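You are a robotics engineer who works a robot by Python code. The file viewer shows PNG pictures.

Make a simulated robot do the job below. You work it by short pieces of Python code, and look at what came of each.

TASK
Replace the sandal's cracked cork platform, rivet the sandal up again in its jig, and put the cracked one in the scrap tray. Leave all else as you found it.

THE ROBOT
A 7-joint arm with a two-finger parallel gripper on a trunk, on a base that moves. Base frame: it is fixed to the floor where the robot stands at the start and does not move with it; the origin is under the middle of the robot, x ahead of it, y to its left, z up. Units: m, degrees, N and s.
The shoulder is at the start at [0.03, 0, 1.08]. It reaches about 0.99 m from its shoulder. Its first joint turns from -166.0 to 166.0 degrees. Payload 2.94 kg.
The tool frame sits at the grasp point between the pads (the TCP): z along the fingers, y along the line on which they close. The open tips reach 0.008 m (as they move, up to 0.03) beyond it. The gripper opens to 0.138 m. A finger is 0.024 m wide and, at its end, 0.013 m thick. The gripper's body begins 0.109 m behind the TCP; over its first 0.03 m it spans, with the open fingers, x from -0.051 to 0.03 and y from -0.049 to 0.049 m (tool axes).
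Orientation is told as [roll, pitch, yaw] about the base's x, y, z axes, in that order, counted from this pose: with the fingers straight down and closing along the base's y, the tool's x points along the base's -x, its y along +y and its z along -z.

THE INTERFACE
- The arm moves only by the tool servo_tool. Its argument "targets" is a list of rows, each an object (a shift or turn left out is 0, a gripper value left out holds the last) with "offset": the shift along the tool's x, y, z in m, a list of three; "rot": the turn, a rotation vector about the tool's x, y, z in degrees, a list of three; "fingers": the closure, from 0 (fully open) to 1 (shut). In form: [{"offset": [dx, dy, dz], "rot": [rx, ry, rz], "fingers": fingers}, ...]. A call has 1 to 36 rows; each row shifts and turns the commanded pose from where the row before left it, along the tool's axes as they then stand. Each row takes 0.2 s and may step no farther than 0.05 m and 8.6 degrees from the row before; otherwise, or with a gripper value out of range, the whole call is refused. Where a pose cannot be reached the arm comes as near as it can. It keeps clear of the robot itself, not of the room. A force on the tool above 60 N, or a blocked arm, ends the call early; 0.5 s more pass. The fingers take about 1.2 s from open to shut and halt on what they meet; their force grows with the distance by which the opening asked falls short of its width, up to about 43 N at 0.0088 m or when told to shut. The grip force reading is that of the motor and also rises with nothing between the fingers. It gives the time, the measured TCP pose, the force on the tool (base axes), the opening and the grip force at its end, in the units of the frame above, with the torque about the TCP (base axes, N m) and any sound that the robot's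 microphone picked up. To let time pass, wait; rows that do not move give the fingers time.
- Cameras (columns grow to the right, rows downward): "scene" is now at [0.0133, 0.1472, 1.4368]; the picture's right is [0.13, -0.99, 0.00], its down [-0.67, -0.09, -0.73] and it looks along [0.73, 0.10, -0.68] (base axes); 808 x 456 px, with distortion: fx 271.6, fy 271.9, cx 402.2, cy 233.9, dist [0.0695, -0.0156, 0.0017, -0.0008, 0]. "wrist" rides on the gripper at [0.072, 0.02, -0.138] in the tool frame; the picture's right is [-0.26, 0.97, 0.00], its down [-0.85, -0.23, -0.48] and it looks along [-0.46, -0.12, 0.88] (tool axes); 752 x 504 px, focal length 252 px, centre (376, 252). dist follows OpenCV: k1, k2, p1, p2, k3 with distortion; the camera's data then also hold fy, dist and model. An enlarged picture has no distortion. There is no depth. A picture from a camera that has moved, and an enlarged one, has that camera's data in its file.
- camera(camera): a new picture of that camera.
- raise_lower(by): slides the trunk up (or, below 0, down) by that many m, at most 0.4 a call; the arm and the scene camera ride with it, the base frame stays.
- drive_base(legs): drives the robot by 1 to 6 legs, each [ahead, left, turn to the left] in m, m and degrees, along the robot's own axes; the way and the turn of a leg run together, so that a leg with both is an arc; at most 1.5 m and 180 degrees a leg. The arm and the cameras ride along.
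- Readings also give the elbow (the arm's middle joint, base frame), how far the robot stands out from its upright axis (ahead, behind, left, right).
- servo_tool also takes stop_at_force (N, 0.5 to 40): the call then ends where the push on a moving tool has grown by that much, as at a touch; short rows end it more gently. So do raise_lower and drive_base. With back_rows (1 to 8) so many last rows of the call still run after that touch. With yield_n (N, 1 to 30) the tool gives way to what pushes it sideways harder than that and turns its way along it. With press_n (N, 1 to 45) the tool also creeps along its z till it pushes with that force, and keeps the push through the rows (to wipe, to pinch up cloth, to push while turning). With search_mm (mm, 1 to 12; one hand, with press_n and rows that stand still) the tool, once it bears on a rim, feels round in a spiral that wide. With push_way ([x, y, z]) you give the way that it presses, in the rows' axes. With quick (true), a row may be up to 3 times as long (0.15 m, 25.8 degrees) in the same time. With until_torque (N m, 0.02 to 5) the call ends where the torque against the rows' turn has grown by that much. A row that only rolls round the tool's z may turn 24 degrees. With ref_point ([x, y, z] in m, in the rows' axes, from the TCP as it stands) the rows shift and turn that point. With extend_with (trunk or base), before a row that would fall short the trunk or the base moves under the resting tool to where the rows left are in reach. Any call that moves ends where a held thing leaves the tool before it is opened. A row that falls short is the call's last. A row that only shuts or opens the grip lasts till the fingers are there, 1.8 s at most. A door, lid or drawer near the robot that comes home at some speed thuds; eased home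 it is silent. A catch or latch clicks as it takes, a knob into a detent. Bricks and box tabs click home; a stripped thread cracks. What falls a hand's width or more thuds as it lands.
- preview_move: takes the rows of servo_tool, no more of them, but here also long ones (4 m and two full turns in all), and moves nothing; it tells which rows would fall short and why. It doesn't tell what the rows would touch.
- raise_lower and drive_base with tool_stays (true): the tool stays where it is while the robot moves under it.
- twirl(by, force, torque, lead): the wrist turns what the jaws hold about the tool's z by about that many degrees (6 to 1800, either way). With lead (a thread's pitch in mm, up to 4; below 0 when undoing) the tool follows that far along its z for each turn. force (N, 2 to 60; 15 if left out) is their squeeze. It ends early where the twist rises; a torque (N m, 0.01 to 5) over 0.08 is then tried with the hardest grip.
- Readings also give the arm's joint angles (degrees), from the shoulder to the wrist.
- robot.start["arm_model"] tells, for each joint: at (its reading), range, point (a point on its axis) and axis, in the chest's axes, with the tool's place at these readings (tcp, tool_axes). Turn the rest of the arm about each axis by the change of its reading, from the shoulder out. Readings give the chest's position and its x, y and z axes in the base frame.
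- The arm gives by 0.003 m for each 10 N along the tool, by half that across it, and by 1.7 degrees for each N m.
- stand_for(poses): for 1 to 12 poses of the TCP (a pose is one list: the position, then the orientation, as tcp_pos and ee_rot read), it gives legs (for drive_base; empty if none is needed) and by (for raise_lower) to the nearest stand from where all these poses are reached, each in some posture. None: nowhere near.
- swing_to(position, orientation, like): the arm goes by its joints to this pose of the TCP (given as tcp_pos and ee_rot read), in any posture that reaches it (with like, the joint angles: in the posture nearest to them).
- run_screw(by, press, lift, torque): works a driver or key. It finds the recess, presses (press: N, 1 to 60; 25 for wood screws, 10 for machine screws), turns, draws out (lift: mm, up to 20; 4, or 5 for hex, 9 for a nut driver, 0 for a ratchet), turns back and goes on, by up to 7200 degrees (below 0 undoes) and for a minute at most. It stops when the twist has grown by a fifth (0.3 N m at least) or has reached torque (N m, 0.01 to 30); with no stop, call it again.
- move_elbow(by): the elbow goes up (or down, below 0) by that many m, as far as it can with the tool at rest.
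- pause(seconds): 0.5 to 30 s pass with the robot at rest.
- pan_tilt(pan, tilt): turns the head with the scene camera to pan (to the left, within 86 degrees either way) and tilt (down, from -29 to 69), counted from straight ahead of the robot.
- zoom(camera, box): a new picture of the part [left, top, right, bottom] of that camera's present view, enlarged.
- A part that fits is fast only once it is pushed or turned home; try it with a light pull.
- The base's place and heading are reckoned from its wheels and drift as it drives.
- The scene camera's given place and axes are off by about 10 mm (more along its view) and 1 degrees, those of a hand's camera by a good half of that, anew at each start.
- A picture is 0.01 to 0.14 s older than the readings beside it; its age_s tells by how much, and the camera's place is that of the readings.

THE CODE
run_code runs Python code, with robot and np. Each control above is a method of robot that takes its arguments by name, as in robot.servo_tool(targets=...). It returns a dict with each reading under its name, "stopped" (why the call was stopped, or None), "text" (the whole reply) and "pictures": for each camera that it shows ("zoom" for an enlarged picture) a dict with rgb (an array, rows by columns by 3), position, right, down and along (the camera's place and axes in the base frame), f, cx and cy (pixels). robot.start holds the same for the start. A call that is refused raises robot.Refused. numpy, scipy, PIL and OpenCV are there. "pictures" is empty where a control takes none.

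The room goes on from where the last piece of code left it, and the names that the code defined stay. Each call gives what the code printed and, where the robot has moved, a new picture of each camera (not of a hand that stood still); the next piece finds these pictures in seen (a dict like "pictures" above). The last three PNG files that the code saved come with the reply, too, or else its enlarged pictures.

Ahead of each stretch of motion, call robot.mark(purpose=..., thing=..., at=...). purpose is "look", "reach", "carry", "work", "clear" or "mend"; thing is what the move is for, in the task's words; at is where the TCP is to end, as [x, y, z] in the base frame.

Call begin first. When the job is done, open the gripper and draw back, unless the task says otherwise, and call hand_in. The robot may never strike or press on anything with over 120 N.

Request:
begin()

```text
The code runs in /workdir/runs/start0.
time_s: 0.0
tcp_pos: [0.4284, 0.0644, 1.0514]
ee_rot: [0.0, 0.0, -0.1]
wrist_force: [0.5, 0.4, -0.5]
moment: [0.01, 0.0, 0.0]
grip_width: 0.138
grasp_force: 0.1
joint angles: [-0.4, 5.7, 9.4, 108.5, -1.0, 65.8, 10.1]
elbow: [0.1017, 0.0062, 1.4366]
trunk travel left (down, up): [-0.3, 0.154]
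robot x, y, heading: [0.0037, 0.0014, -0.0]
stands out: [0.479, 0.283, 0.283, 0.283]
chest position: [-0.0001, -0.0002, 1.08]
chest axes: [[1.0, 0.0, 0.0], [0.0, 1.0, 0.0], [0.0, 0.0, 1.0]]
head pan, tilt: [7.5, 42.7]
at 0 s; pictures: scene, wrist
```

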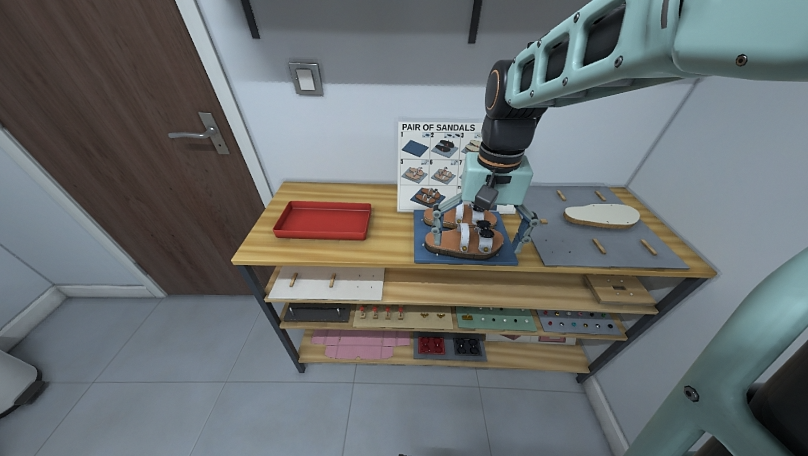

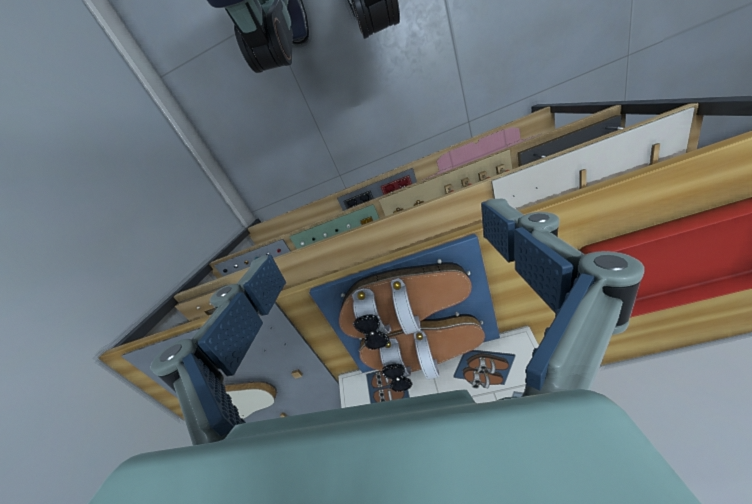

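```python
print(robot.start.keys())
for k,v in robot.start.items():
    if k not in('pictures','text'): print(k,v)
for k,v in robot.start['pictures'].items():
    print(k,{a:b for a,b in v.items() if a!='rgb'})
r=robot.zoom(camera='scene',box=[385,110,520,220])
r=robot.zoom(camera='scene',box=[400,190,535,275])
r=robot.zoom(camera='scene',box=[520,175,700,280])
```

```text
dict_keys(['stopped', 'text', 'time_s', 'tcp_pos', 'ee_rot', 'wrist_force', 'moment', 'grip_width', 'grasp_force', 'joint angles', 'elbow', 'trunk travel left (down, up)', 'robot x, y, heading', 'stands out', 'chest position', 'chest axes', 'head pan, tilt', 'pictures', 'arm_model'])
stopped None
time_s 0.0
tcp_pos [0.4284, 0.0644, 1.0514]
ee_rot [0.0, 0.0, -0.1]
wrist_force [0.5, 0.4, -0.5]
moment [0.01, 0.0, 0.0]
grip_width 0.138
grasp_force 0.1
joint angles [-0.4, 5.7, 9.4, 108.5, -1.0, 65.8, 10.1]
elbow [0.1017, 0.0062, 1.4366]
trunk travel left (down, up) [-0.3, 0.154]
robot x, y, heading [0.0037, 0.0014, -0.0]
stands out [0.479, 0.283, 0.283, 0.283]
chest position [-0.0001, -0.0002, 1.08]
chest axes [[1.0, 0.0, 0.0], [0.0, 1.0, 0.0], [0.0, 0.0, 1.0]]
head pan, tilt [7.5, 42.7]
arm_model {'at': [-0.38, 5.74, 9.36, 108.53, -1.03, 65.81, 10.11], 'range': [[-164.0, 164.0], [-84.0, 118.0], [-147.0, 147.0], [2.0, 147.0], [-164.0, 164.0], [-115.0, 115.0], [-172.0, 172.0]], 'point': [[0.03, 0.0, -0.14], [0.03, 0.0, 0.0], [0.0408, 0.0001, 0.1075], [0.0996, 0.006, 0.3548], [0.214, 0.0258, 0.3401], [0.4278, 0.0639, 0.2426], [0.4278, 0.0639, 0.1726]], 'axis': [[0.0, 0.0, -1.0], [-0.0067, 1.0, 0.0], [0.1001, 0.0007, 0.995], [-0.1683, 0.9856, 0.0163], [0.898, 0.1601, -0.4098], [-0.1756, 0.9845, -0.0001], [0.0, 0.0, -1.0]], 'slides': [False, False, False, False, False, False, False], 'tcp': [0.4278, 0.0639, -0.0294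], 'tool_axes': [[-1.0, 0.0, 0.0], [0.0, 1.0, 0.0], [0.0, 0.0, -1.0]]}
scene {'position': array([0.0133, 0.1472, 1.4368]), 'right': array([ 0.13  , -0.9915,  0.    ]), 'down': array([-0.6727, -0.0882, -0.7346]), 'along': array([ 0.7284,  0.0955, -0.6784]), 'f': 271.6, 'cx': 402.2, 'cy': 233.9, 'fy': 271.9, 'dist': array([ 0.0695, -0.0156,  0.0017, -0.0008,  0.    ]), 'model': 'radial', 'age_s': 0.022}
wrist {'position': array([0.3565, 0.0825, 1.1886]), 'right': array([2.618e-01, 9.652e-01, 7.000e-04]), 'down': array([ 0.8492, -0.2306,  0.4752]), 'along': array([ 0.4588, -0.1238, -0.8799]), 'f': 252.2, 'cx': 376.0, 'cy': 252.0, 'age_s': 0.032}
at 0 s; pictures: 002_zoom.png, 003_zoom.png, 004_zoom.png
```

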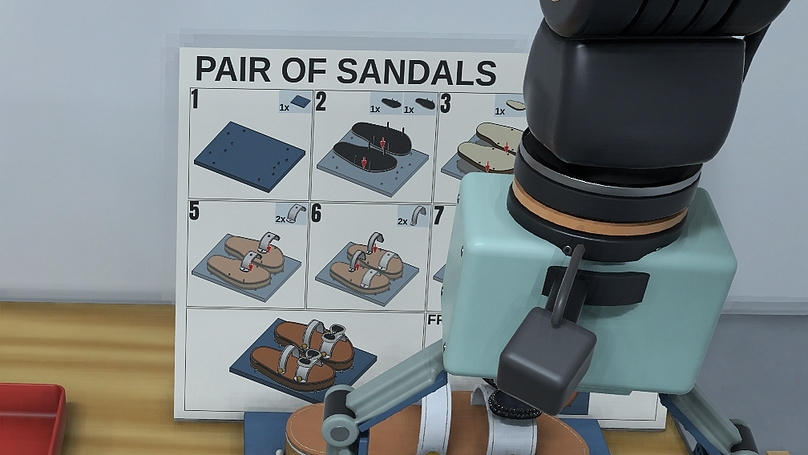

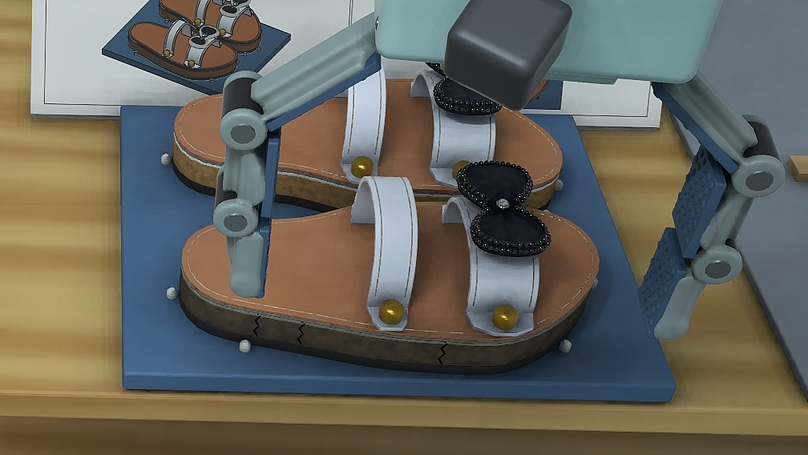

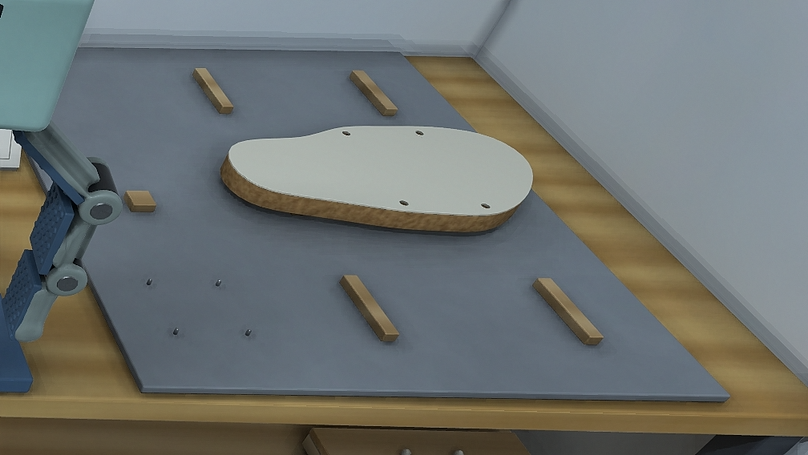

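```python
r=robot.zoom(camera='wrist',box=[310,240,510,410])
r=robot.zoom(camera='wrist',box=[330,270,440,360])
r=robot.zoom(camera='scene',box=[260,255,680,380])
```

```text
at 0 s; pictures: 005_zoom.png, 006_zoom.png, 007_zoom.png
```

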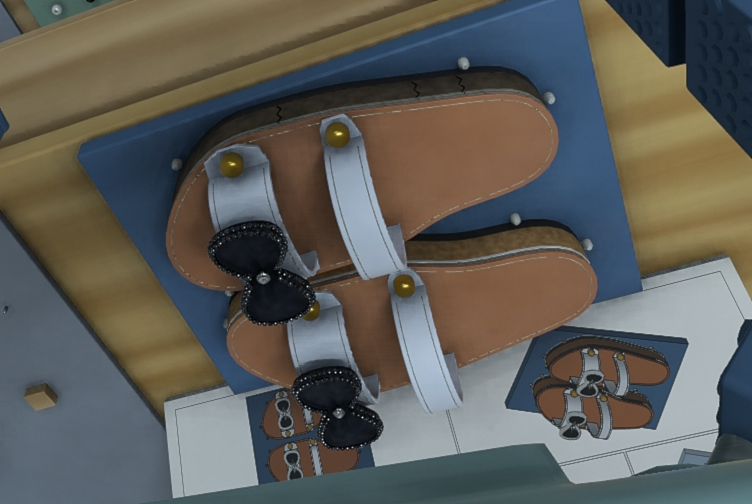

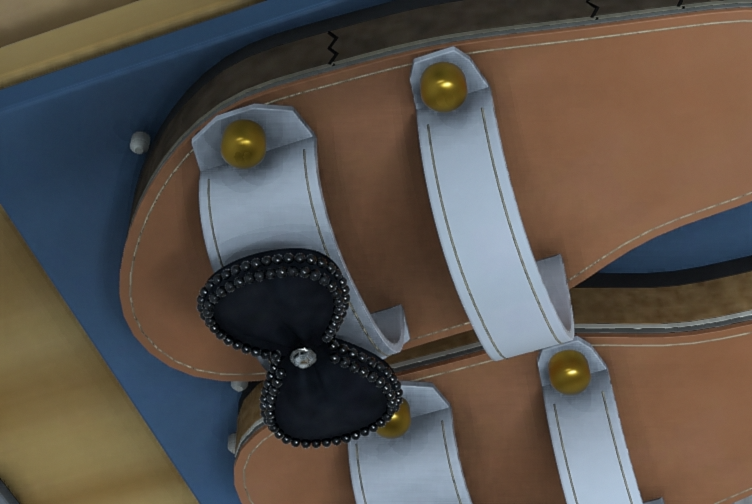

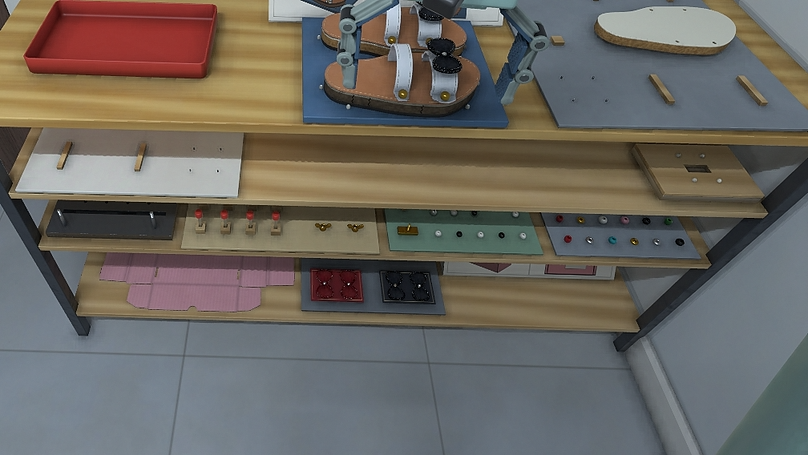

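```python
import cv2
from PIL import Image
from scipy.spatial.transform import Rotation as Rot
def ray(p,u,v):
    f=p['f']; fy=p.get('fy',f)
    x=(u-p['cx'])/f; y=(v-p['cy'])/fy
    if 'dist' in p and p['dist'] is not None and np.any(np.array(p['dist'])!=0):
        K=np.array([[f,0,p['cx']],[0,fy,p['cy']],[0,0,1.]])
        x,y=cv2.undistortPoints(np.array([[[u,v]]],float),K,np.array(p['dist'],float))[0,0]
    d=np.array(p['along'])+x*np.array(p['right'])+y*np.array(p['down'])
    return np.array(p['position'],float),d/np.linalg.norm(d)
def onz(p,u,v,z):
    o,d=ray(p,u,v); return o+d*(z-o[2])/d[2]
def tri(*obs):
    A=np.zeros((3,3));b=np.zeros(3);rs=[ray(*o) for o in obs]
    for o,d in rs:
        M=np.eye(3)-np.outer(d,d);A+=M;b+=M@o
    X=np.linalg.solve(A,b)
    return X,[float(np.linalg.norm(np.cross(X-o,d))) for o,d in rs]
def proj(p,X):
    d=np.array(X)-np.array(p['position']);z=d@np.array(p['along'])
    x=d@np.array(p['right'])/z;y=d@np.array(p['down'])/z
    if 'dist' in p and p['dist'] is not None:
        k1,k2,p1,p2,k3=p['dist'];r2=x*x+y*y;s=1+k1*r2+k2*r2*r2+k3*r2**3
        x,y=x*s+2*p1*x*y+p2*(r2+2*x*x),y*s+p1*(r2+2*y*y)+2*p2*x*y
    return np.array([p['cx']+p['f']*x,p['cy']+p.get('fy',p['f'])*y])
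def Z(cam,box):
    return robot.zoom(camera=cam,box=[int(b) for b in box])['pictures']['zoom']
def info(p): print({a:(np.round(b,4).tolist() if not isinstance(b,str) else b) for a,b in p.items() if a!='rgb'},p['rgb'].shape)
s0=Z('scene',[400,190,535,275]); info(s0)
w0=Z('wrist',[310,240,510,410]); info(w0)
for n,a,b in [('capA',(391,312),(337,134)),('capB',(505,318),(231,165)),('cap2',(362,167),(404,286)),('pin heel',(172,293),(549,98)),('pin',(245,346),(463,63)),('pintoe',(565,346),(177,164)),('jig corner',(675,385),(79,150)),('gem',(503,204),(263,279))]:
    print(n,tri((s0,*a),(w0,*b)))
a=Z('scene',[398,130,465,185])
b=Z('scene',[398,160,465,215])
c=Z('scene',[450,215,517,262])
```

```text
{'position': [0.0133, 0.1472, 1.4368], 'right': [0.13, -0.9915, 0.0], 'down': [-0.6727, -0.0882, -0.7346], 'along': [0.7284, 0.0955, -0.6784], 'f': 1459.5, 'cx': 58.2, 'cy': 235.2, 'age_s': 0.022} (455, 808, 3)
{'position': [0.3565, 0.0825, 1.1886], 'right': [0.2618, 0.9652, 0.0007], 'down': [0.8492, -0.2306, 0.4752], 'along': [0.4588, -0.1238, -0.8799], 'f': 747.6, 'cx': 275.2, 'cy': 35.6, 'age_s': 0.032} (504, 752, 3)
capA (array([0.57648405, 0.04841069, 0.88107556]), [0.006628962112293377, 0.006628962112293336])
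capB (array([ 0.60961732, -0.01951108,  0.84749719]), [0.00735317264645404, 0.007353172646454047])
cap2 (array([0.61095412, 0.0687991 , 0.95170646]), [0.003970976977386612, 0.003970976977386501])
pin heel (array([0.59647326, 0.16156321, 0.8614409 ]), [0.003808142414328779, 0.0038081424143286587])
pin (array([0.56804326, 0.12090547, 0.85453296]), [0.005125443379858725, 0.0051254433798588244])
pintoe (array([ 0.63539949, -0.06607694,  0.80145808]), [0.007403687604867369, 0.007403687604867346])
jig corner (array([ 0.61170329, -0.12539184,  0.79923312]), [0.00821732458004758, 0.008217324580047616])
gem (array([ 0.66495794, -0.01572453,  0.88367652]), [0.007692236599934744, 0.007692236599934846])
at 0 s; pictures: 010_zoom.png, 011_zoom.png, 012_zoom.png
```

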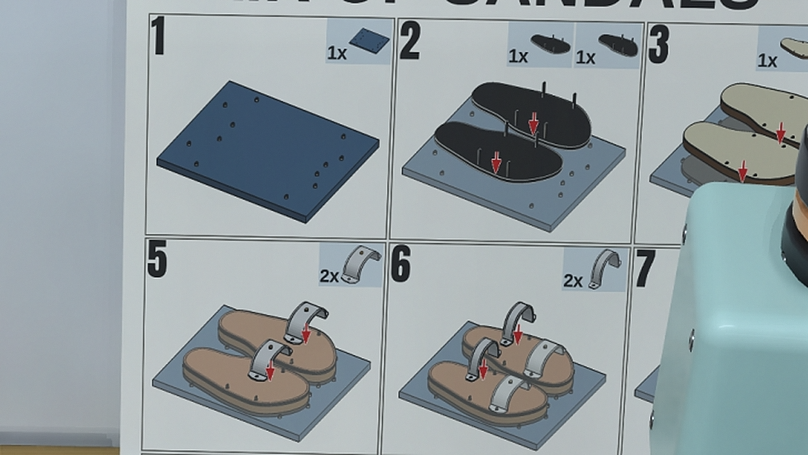

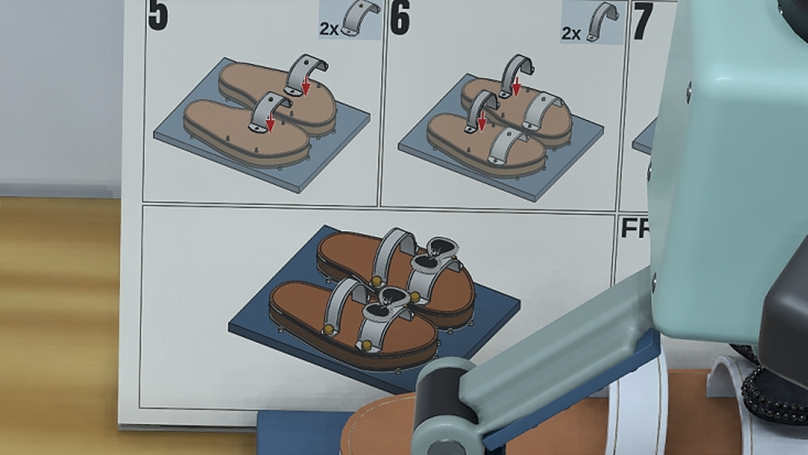

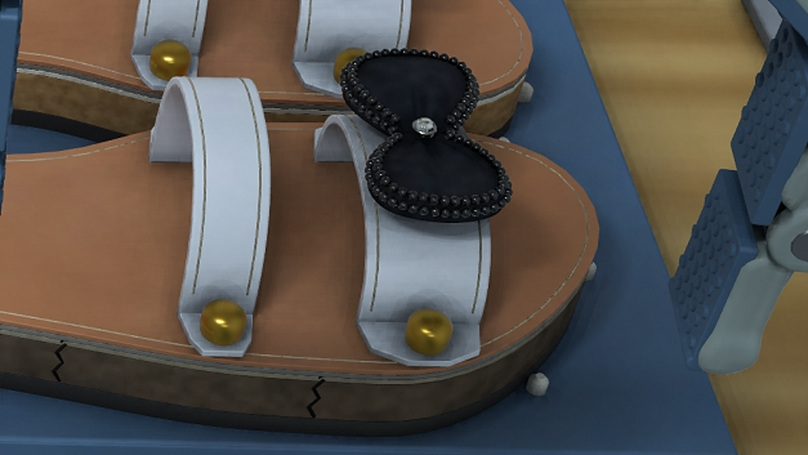

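```python
S=robot.start['pictures']['scene']
for uv in [(301,372),(580,381),(165,296)]: print(onz(S,*uv,0))
for z in (0.76,0.78,0.8,0.82,0.85):
    print(z,[np.round(onz(S,*uv,z),3).tolist() for uv in [(232,261),(718,273),(283,182),(627,187)]])
a=Z('scene',[260,260,395,335])
b=Z('scene',[525,200,592,262])
c=Z('wrist',[200,330,325,430])
```

```text
[0.49434024 0.71503643 0.        ]
[ 0.63852446 -0.63217787  0.        ]
[0.8253842  1.69754571 0.        ]
0.76 [[0.541, 0.773, 0.76], [0.694, -0.728, 0.76], [1.015, 0.825, 0.76], [1.164, -0.683, 0.76]]
0.78 [[0.525, 0.754, 0.78], [0.674, -0.702, 0.78], [0.985, 0.805, 0.78], [1.13, -0.658, 0.78]]
0.8 [[0.51, 0.736, 0.8], [0.654, -0.676, 0.8], [0.956, 0.785, 0.8], [1.096, -0.634, 0.8]]
0.82 [[0.494, 0.717, 0.82], [0.634, -0.651, 0.82], [0.926, 0.765, 0.82], [1.062, -0.609, 0.82]]
0.85 [[0.471, 0.69, 0.85], [0.604, -0.612, 0.85], [0.882, 0.735, 0.85], [1.011, -0.572, 0.85]]
at 0 s; pictures: 013_zoom.png, 014_zoom.png, 015_zoom.png
```

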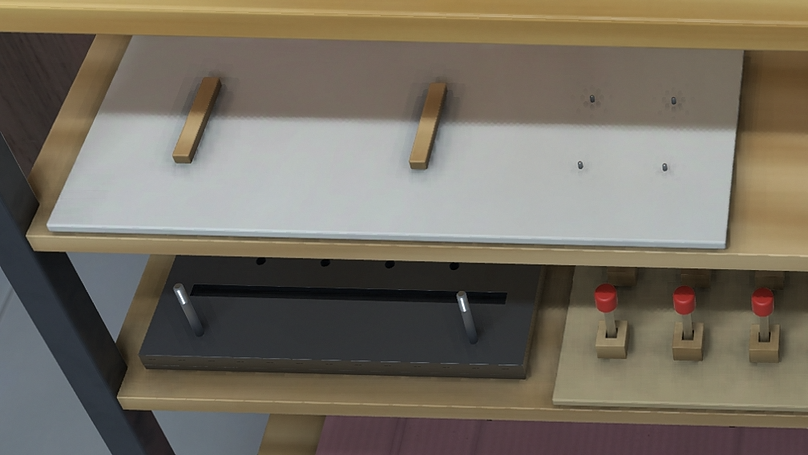

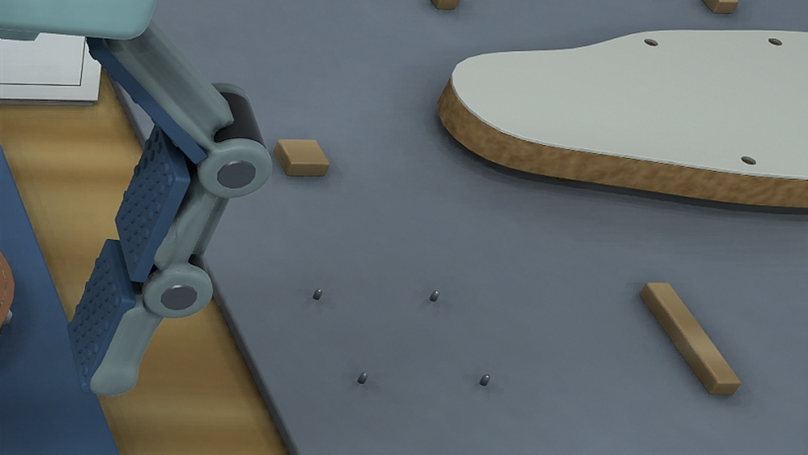

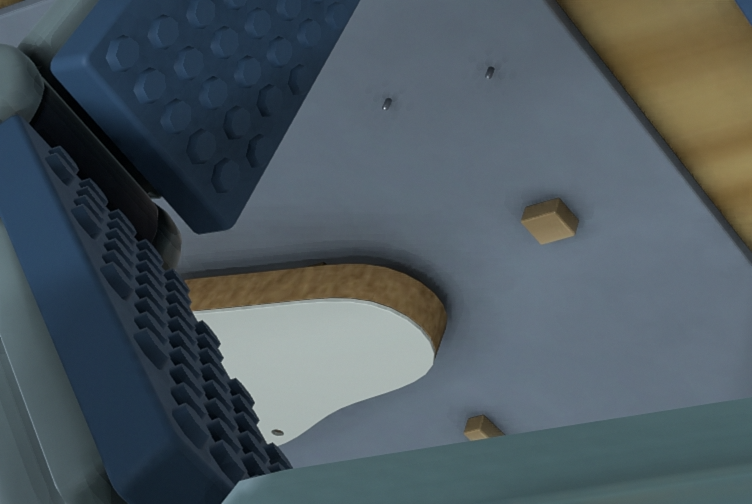

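```python
for z in (0.82,0.84):
  print('z',z)
  for n,uv,dz in [('tray fl',(273,231),.02),('tray fr',(366,234),.02),('tray bl',(290,201),.02),('tray br',(371,204),.02),('spare heel',(565,211),.025),('spare toe',(640,214),.025),('bar1',(599,246),.01),('bar2',(648,246),.01),('bar3',(561,195),.01),('bar4',(601,195),.01),('block',(544,221),.01),('pin',(556,247),0),('heel',(425,238),.04),('toe',(503,238),.04),('poster',(397,211),0)]:
    print(n,np.round(onz(S,*uv,z+dz),3))
poses=[[0.61,0.04,0.89,0,0,6],[0.83,-0.39,0.87,0,0,96],[0.67,-0.42,0.86,0,0,96],[0.67,0.46,0.89,0,0,96],[0.64,-0.2,0.86,0,0,6]]
print(robot.stand_for(poses=poses))
poses=[[0.61,0.04,0.89,0,0,6],[0.83,-0.39,0.87,0,0,-84],[0.67,-0.42,0.86,0,0,-84],[0.67,0.46,0.89,0,0,-84],[0.64,-0.2,0.86,0,0,6]]
print(robot.stand_for(poses=poses))
```

```text
z 0.82
tray fl [0.614 0.646 0.84 ]
tray fr [0.638 0.347 0.84 ]
tray bl [0.778 0.663 0.84 ]
tray br [0.799 0.366 0.84 ]
spare heel [ 0.838 -0.312  0.845]
spare toe [ 0.851 -0.546  0.845]
bar1 [ 0.69  -0.371  0.83 ]
bar2 [ 0.71  -0.512  0.83 ]
bar3 [ 0.96  -0.338  0.83 ]
bar4 [ 0.977 -0.482  0.83 ]
block [ 0.793 -0.239  0.83 ]
pin [ 0.679 -0.251  0.82 ]
heel [0.623 0.156 0.86 ]
toe [ 0.655 -0.079  0.86 ]
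poster [0.796 0.269 0.82 ]
z 0.84
tray fl [0.594 0.63  0.86 ]
tray fr [0.617 0.34  0.86 ]
tray bl [0.752 0.646 0.86 ]
tray br [0.773 0.358 0.86 ]
spare heel [ 0.81  -0.297  0.865]
spare toe [ 0.823 -0.523  0.865]
bar1 [ 0.668 -0.354  0.85 ]
bar2 [ 0.687 -0.49   0.85 ]
bar3 [ 0.929 -0.322  0.85 ]
bar4 [ 0.946 -0.461  0.85 ]
block [ 0.767 -0.226  0.85 ]
pin [ 0.657 -0.238  0.84 ]
heel [0.602 0.156 0.88 ]
toe [ 0.632 -0.072  0.88 ]
poster [0.771 0.265 0.84 ]
{'stopped': None, 'text': 'legs: [[0.225, -0.075, 0.0]]\nby: 0.1', 'legs': [[0.225, -0.075, 0.0]], 'by': 0.1, 'pictures': {}}
{'stopped': None, 'text': 'legs: [[0.225, -0.075, 0.0]]\nby: 0.1', 'legs': [[0.225, -0.075, 0.0]], 'by': 0.1, 'pictures': {}}
at 0 s; pictures: scene, wrist
```

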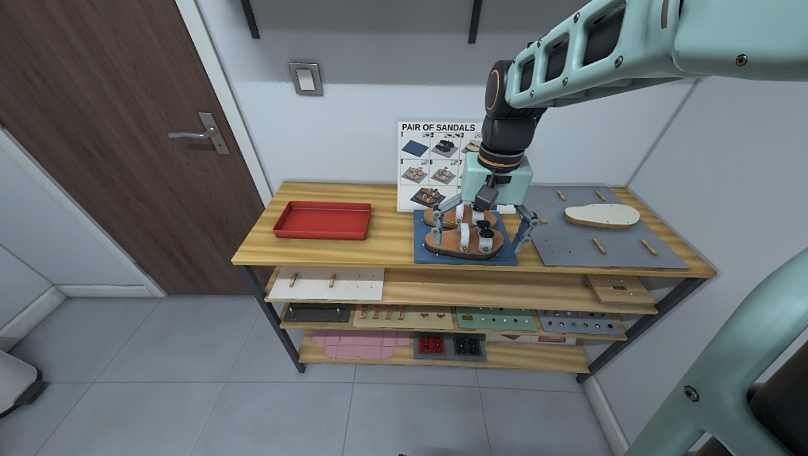

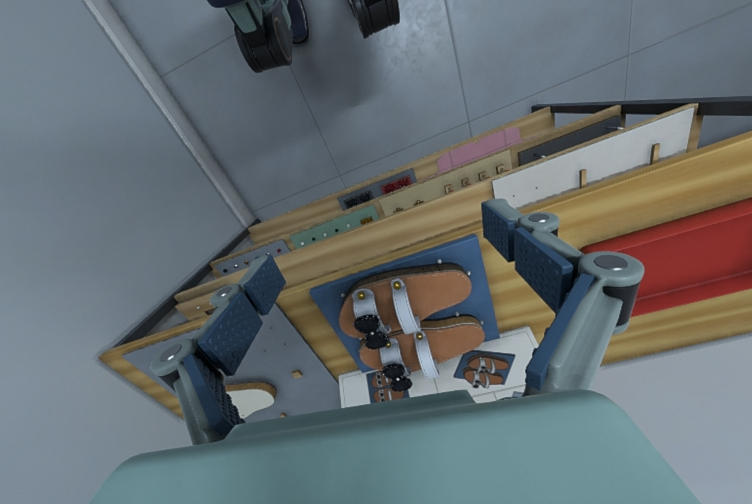

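```python
R0=np.diag([-1.,1,-1])
def Rm(rpy): return Rot.from_euler('xyz',rpy,degrees=True).as_matrix()@R0
def rpy_of(R): return Rot.from_matrix(R@R0).as_euler('xyz',degrees=True)
def show(r):
    print({k:r.get(k) for k in ('stopped','time_s','tcp_pos','ee_rot','wrist_force','moment','grip_width','grasp_force','joint angles','robot x, y, heading','chest position') if k in r})
robot.mark(purpose='reach',thing='rivet cap of the cracked sandal',at=[0.645,0.03,1.05])
r=robot.drive_base(legs=[[0.225,-0.065,5.8]])
print(r['text'])
last=r
```

```text
time_s: 1.9
tcp_pos: [0.6496, 0.0616, 1.0501]
ee_rot: [0.0, 0.0, 6.2]
wrist_force: [0.7, -0.9, -0.5]
moment: [0.04, -0.02, 0.0]
grip_width: 0.138
grasp_force: 0.0
joint angles: [-0.4, 5.8, 9.4, 108.5, -1.0, 65.8, 10.1]
elbow: [0.3289, -0.0325, 1.4353]
trunk travel left (down, up): [-0.3, 0.154]
robot x, y, heading: [0.2335, -0.0453, 6.0]
stands out: [0.479, 0.283, 0.283, 0.283]
chest position: [0.2302, -0.0485, 1.0801]
chest axes: [[0.9941, 0.1081, 0.0], [-0.1081, 0.9941, 0.0001], [0.0, -0.0001, 1.0]]
head pan, tilt: [7.5, 42.7]
at 2 s; pictures: scene, wrist
```

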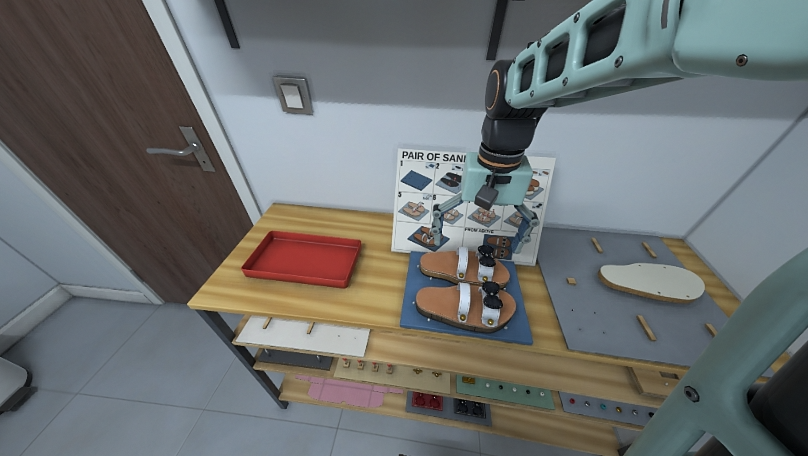

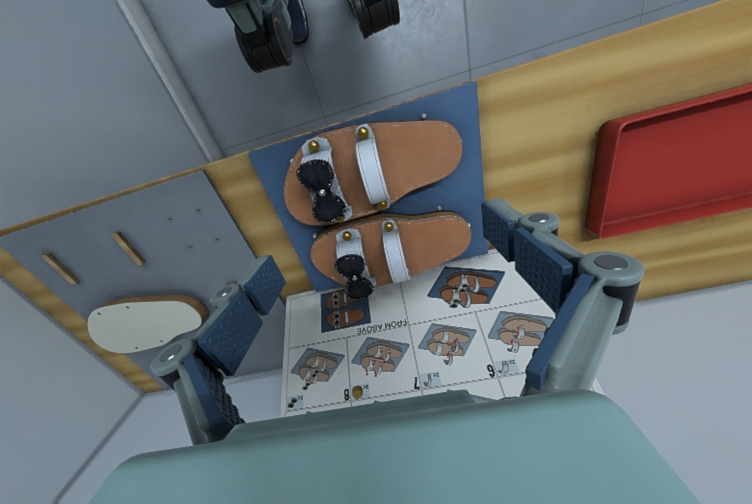

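```python
def pose(r): return np.array(r['tcp_pos'],float),Rm(r['ee_rot'])
V={}
def snap(name,cam,box):
    p=Z(cam,box); p['tcp']=pose(last); p['cam']=cam; p['grip']=last['grip_width']; V[name]=p; return p
snap('w1p','wrist',[280,315,430,415])
snap('w1a','wrist',[275,115,440,225])
snap('s1a','scene',[395,245,555,335])
info(seen['wrist']);info(seen['scene'])
```

```text
{'position': [0.5741, 0.0709, 1.1886], 'right': [0.1568, 0.9876, 0.0004], 'down': [0.8682, -0.138, 0.4766], 'along': [0.4708, -0.0743, -0.8791], 'f': 252.2, 'cx': 376.0, 'cy': 252.0, 'age_s': 0.046} (504, 752, 3)
{'position': [0.2283, 0.0988, 1.4368], 'right': [0.2365, -0.9716, -0.0001], 'down': [-0.6592, -0.1603, -0.7346], 'along': [0.7138, 0.1738, -0.6785], 'f': 271.6, 'cx': 402.2, 'cy': 233.9, 'fy': 271.9, 'dist': [0.0695, -0.0156, 0.0017, -0.0008, 0.0], 'model': 'radial', 'age_s': 0.036} (456, 808, 3)
at 2 s; pictures: 021_zoom.png, 022_zoom.png, 023_zoom.png
```

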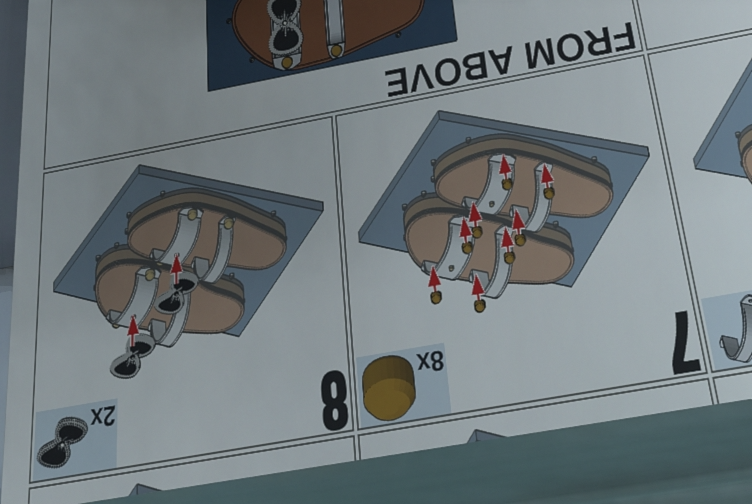

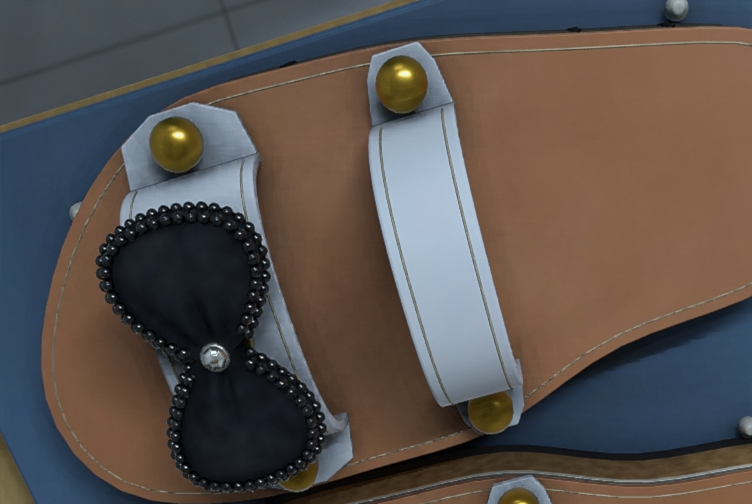

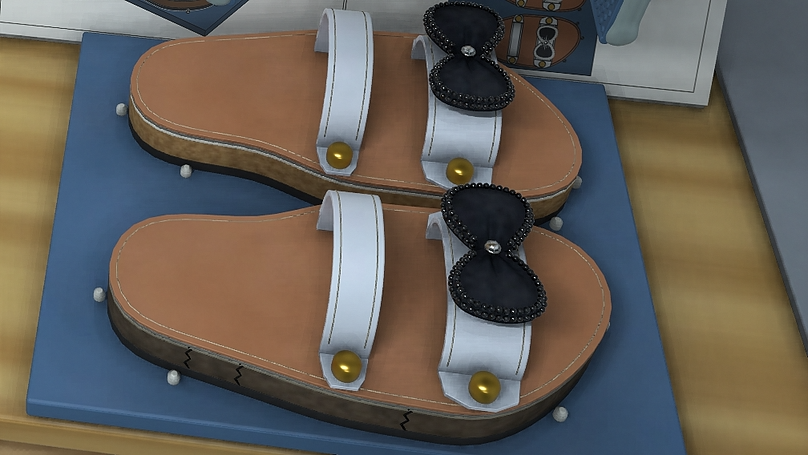

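```python
w1=V['w1a'];s1=V['s1a']
for n,a,b in [('capA',(346,366),(402,83)),('capB',(484,387),(176,144)),('pin',(174,376),(676,8)),('pintoe',(561,413),(76,211)),('gem',(493,246),(215,357)),('pin mid',(186,170),(748,426))]:
    print(n,tri((s1,*a),(w1,*b)))
print('scene-scene')
for n,a,b in [('capA',(391,312),(346,366)),('capB',(505,318),(484,387)),('cap2',(362,167),(339,156)),('pin heel',(172,293),(99,293)),('gem',(503,204),(493,246))]:
    print(n,tri((s0,*a),(s1,*b)))
print('w-w')
for n,a,b in [('capA',(337,134),(402,83)),('capB',(231,165),(176,144)),('gem',(263,279),(215,357))]:
    print(n,tri((w0,*a),(w1,*b)))
a=Z('wrist',[283,340,353,412]);b=Z('scene',[455,195,555,262]);c=Z('scene',[395,195,462,255])
```

```text
capA (array([0.58927883, 0.04755933, 0.86236506]), [0.00584934038020775, 0.0058493403802077695])
capB (array([ 0.59548402, -0.015251  ,  0.85674377]), [0.0057917556974679965, 0.00579175569746804])
pin (array([0.58339727, 0.12358206, 0.834357  ]), [0.005184022464130974, 0.005184022464131])
pintoe (array([ 0.61164623, -0.0586035 ,  0.82196874]), [0.0055236928327239065, 0.005523692832723859])
gem (array([ 0.64386886, -0.00988882,  0.89732613]), [0.0062681721780127025, 0.006268172178012594])
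pin mid (array([0.70074221, 0.13681205, 0.8439028 ]), [0.0048449773169299765, 0.0048449773169298915])
scene-scene
capA (array([0.5825407 , 0.0417078 , 0.87223925]), [0.0010126103640715506, 0.001012610364071517])
capB (array([ 0.58801503, -0.01942014,  0.87010274]), [0.0010490661513162822, 0.0010490661513162707])
cap2 (array([0.70162568, 0.0547991 , 0.87370477]), [0.0009907721027845036, 0.0009907721027844773])
pin heel (array([0.61361526, 0.160917  , 0.84086129]), [0.001410259146528896, 0.0014102591465287877])
gem (array([ 0.63585974, -0.01466606,  0.90965995]), [0.001048817693511942, 0.0010488176935118713])
w-w
capA (array([0.58948845, 0.05344785, 0.86706529]), [0.00020325984276110953, 0.0002032598427611142])
capB (array([ 0.59440335, -0.00663067,  0.86714329]), [0.00015469288724787397, 0.00015469288724790042])
gem (array([ 0.64082757, -0.00103264,  0.90654125]), [5.280107598552722e-05, 5.280107598548298e-05])
at 2 s; pictures: 024_zoom.png, 025_zoom.png, 026_zoom.png
```

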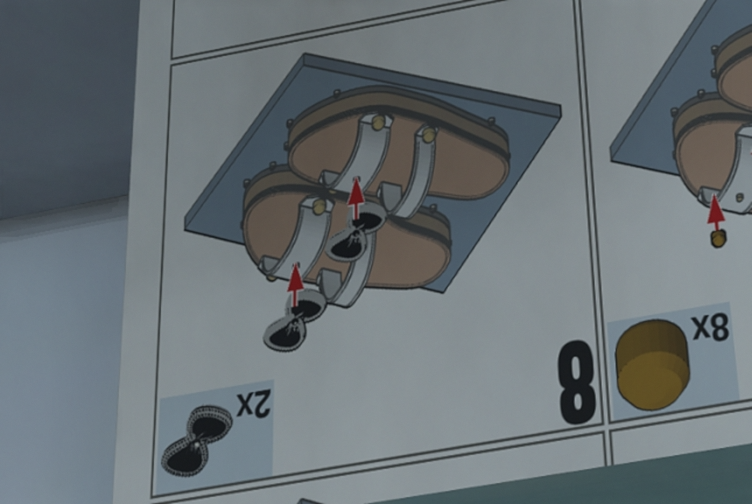

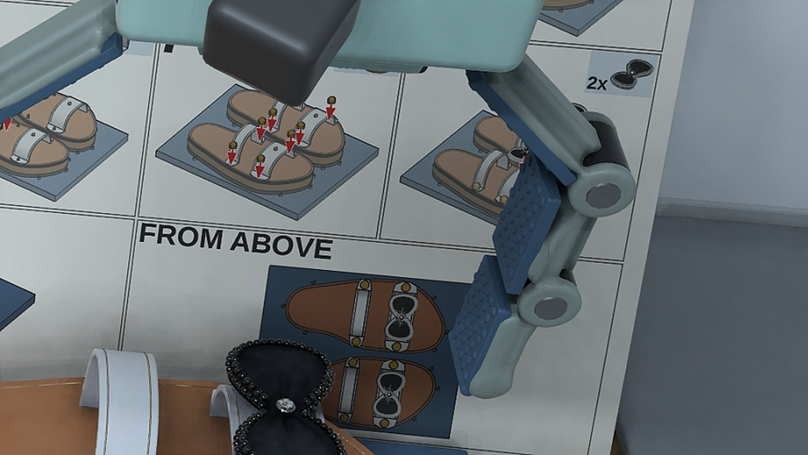

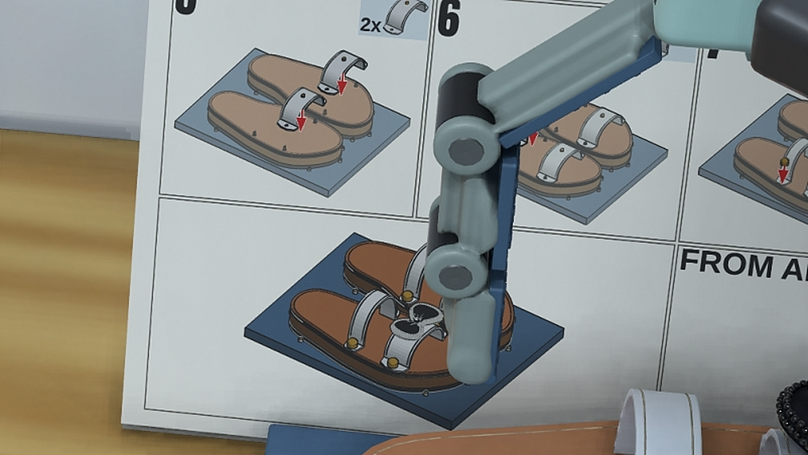

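```python
import time, pickle
def mosaic(cam='wrist',k=4,rows=None,cols=None):
    W,H=(752,504) if cam=='wrist' else (808,456)
    w,h=W//k,H//k
    out=np.zeros((H*k,W*k,3),np.uint8);meta=None
    for j in (rows if rows is not None else range(k)):
        for i in (cols if cols is not None else range(k)):
            p=Z(cam,[i*w,j*h,(i+1)*w,(j+1)*h])
            out[j*H:(j+1)*H,i*W:(i+1)*W]=p['rgb']
            if meta is None:
                meta={a:b for a,b in p.items() if a!='rgb'};meta['cx']+=i*W;meta['cy']+=j*H
    meta['rgb']=out;meta['cam']=cam;meta['tcp']=pose(last);meta['grip']=last['grip_width']
    return meta
t=time.time()
V['W1']=mosaic('wrist',4);info({a:b for a,b in V['W1'].items() if a not in('tcp',)});print(time.time()-t)
def crop(p,box,scale=1,name='c.png',grid=0,marks=None):
    l,t,r,b=[int(round(x)) for x in box]
    im=np.zeros((b-t,r-l,3),np.uint8);H,W=p['rgb'].shape[:2]
    l2,t2,r2,b2=max(l,0),max(t,0),min(r,W),min(b,H)
    im[t2-t:b2-t,l2-l:r2-l]=p['rgb'][t2:b2,l2:r2]
    im=cv2.resize(im,None,fx=scale,fy=scale,interpolation=cv2.INTER_CUBIC if scale>1 else cv2.INTER_AREA)
    if grid:
        for x in range((l//grid+1)*grid,r,grid):
            X=int((x-l)*scale);cv2.line(im,(X,0),(X,8),(255,255,0),1);cv2.putText(im,str(x),(X-14,20),0,0.36,(255,255,0),1)
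        for y in range((t//grid+1)*grid,b,grid):
            Y=int((y-t)*scale);cv2.line(im,(0,Y),(8,Y),(255,255,0),1);cv2.putText(im,str(y),(10,Y+4),0,0.36,(255,255,0),1)
    if marks is not None:
        for m in marks:
            cv2.circle(im,(int(round(((m[0]-l)*scale-.5)*16)),int(round(((m[1]-t)*scale-.5)*16))),24,(255,0,0) if len(m)<3 else m[2],-1,cv2.LINE_AA,4)
    if name: Image.fromarray(im).save(name)
    return im
crop(V['W1'],[560,960,1260,1800],1.2,'fl.png',50)
crop(V['W1'],[1880,740,2620,1620],1.2,'fr.png',50)
crop(V['W1'],[1050,330,2000,1250],1.1,'mid.png',50)
```

```text
{'position': [0.5741, 0.0709, 1.1886], 'right': [0.1568, 0.9876, 0.0004], 'down': [0.8682, -0.138, 0.4766], 'along': [0.4708, -0.0743, -0.8791], 'f': 1008.7, 'cx': 1504.0, 'cy': 1008.0, 'age_s': 0.046, 'cam': 'wrist', 'grip': 0.138} (2016, 3008, 3)
7.895270347595215
at 2 s; pictures: fl.png, fr.png, mid.png
```

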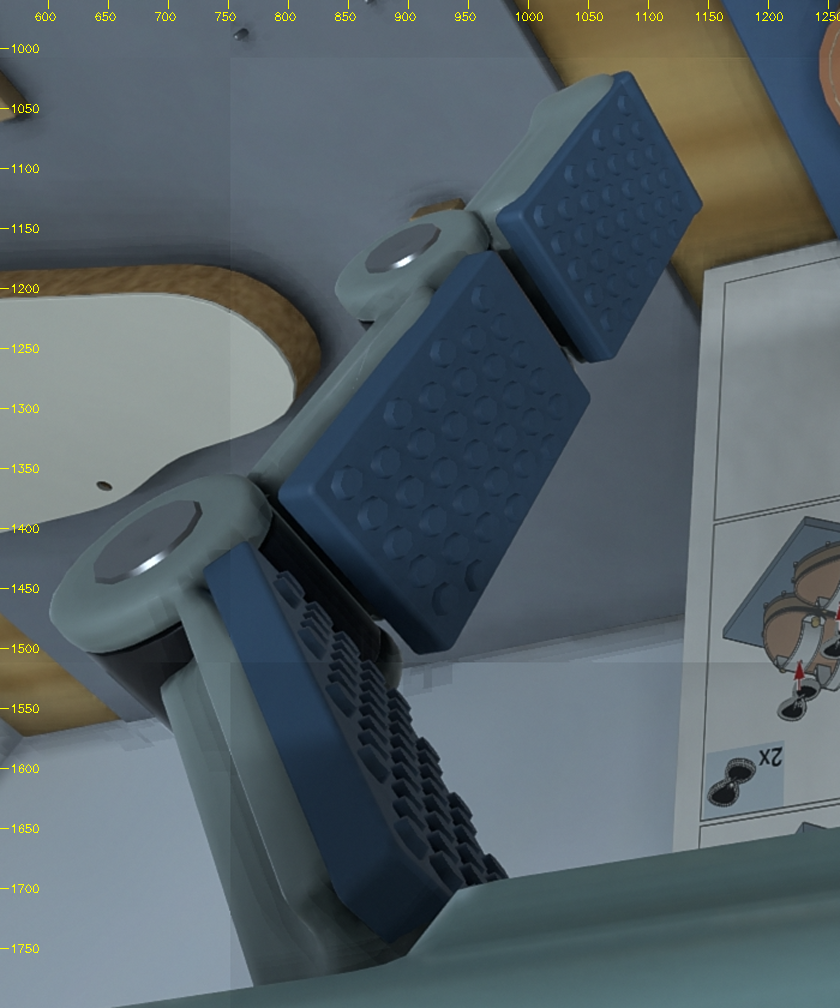

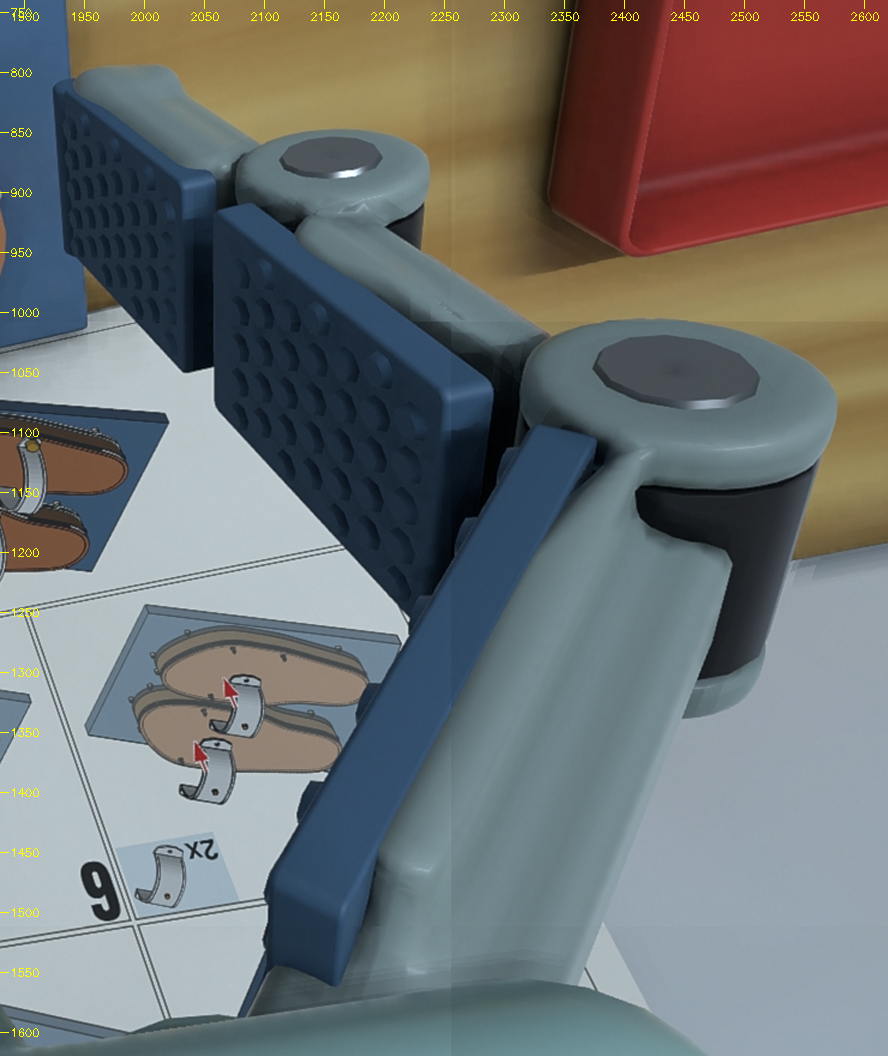

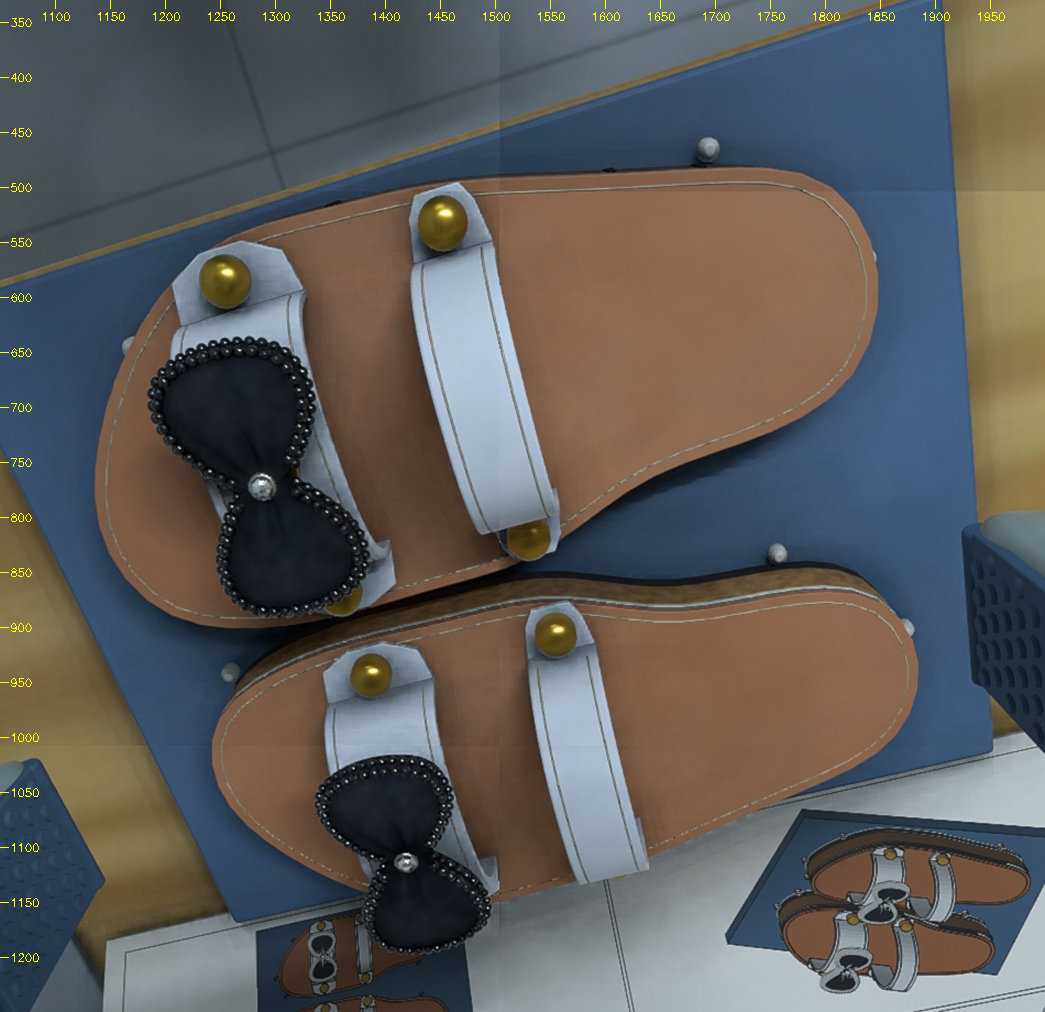

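```python
from scipy.optimize import least_squares
def camR(p):
    M=np.array([p['right'],p['down'],p['along']],float).T
    U,_,Vt=np.linalg.svd(M);return U@Vt
W0=robot.start['pictures']['wrist']
for p,r in ((W0,robot.start),(V['W1'],last)):
    t,R=pose(r);print(R.T@(p['position']-t),Rot.from_matrix(R.T@camR(p)).as_rotvec(degrees=True))
W1=V['W1']
crop(W1,[960,1000,1180,1280],3.5,'a.png',20)
crop(W1,[1900,780,2120,1060],3.5,'b.png',20)
for n,uv,z in [('A',(1452,532),.867),('B',(1254,585),.867),('C',(1530,820),.867),('D',(1363,871),.867),('E',(1554,906),.867),('F',(1387,943),.867),('gem',(1288,772),.9065),('bow near',(1250,637),.902),('bow far',(1315,890),.902),('bowL',(1185,700),.902),('bowR',(1335,700),.902),('wL',(1262,775),.902),('wR',(1315,765),.902),('tabL',(1207,590),.862),('tabR',(1326,592),.862),('tab2L',(1423,570),.862),('tab2R',(1496,548),.862),('heel',(1847,590),.86),('toe',(1137,770),.86)]:
    print(n,np.round(onz(W1,*uv,z),4))
```

```text
[ 0.07193148  0.01797448 -0.1372    ] [-19.91879755 -25.92054188 102.65831912]
[ 0.074054    0.01739956 -0.1385    ] [-19.94581723 -26.05120349 102.78016795]
A [0.5895 0.0534 0.867 ]
B [ 0.5943 -0.0069  0.867 ]
C [0.6781 0.0632 0.867 ]
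D [0.6869 0.0049 0.867 ]
E [0.7096 0.0669 0.867 ]
F [0.7143 0.0073 0.867 ]
gem [ 0.6408 -0.0013  0.9065]
bow near [ 0.6045 -0.0031  0.902 ]
bow far [ 0.6783 -0.0037  0.902 ]
bowL [ 0.6178 -0.0254  0.902 ]
bowR [0.6243 0.0156 0.902 ]
wL [ 0.6415 -0.01    0.902 ]
wR [0.6411 0.0057 0.902 ]
tabL [ 0.5938 -0.0225  0.862 ]
tabR [0.5999 0.0127 0.862 ]
tab2L [0.5985 0.0427 0.862 ]
tab2R [0.596  0.0652 0.862 ]
heel [0.6243 0.1682 0.86  ]
toe [ 0.6433 -0.062   0.86  ]
at 2 s; pictures: a.png, b.png
```

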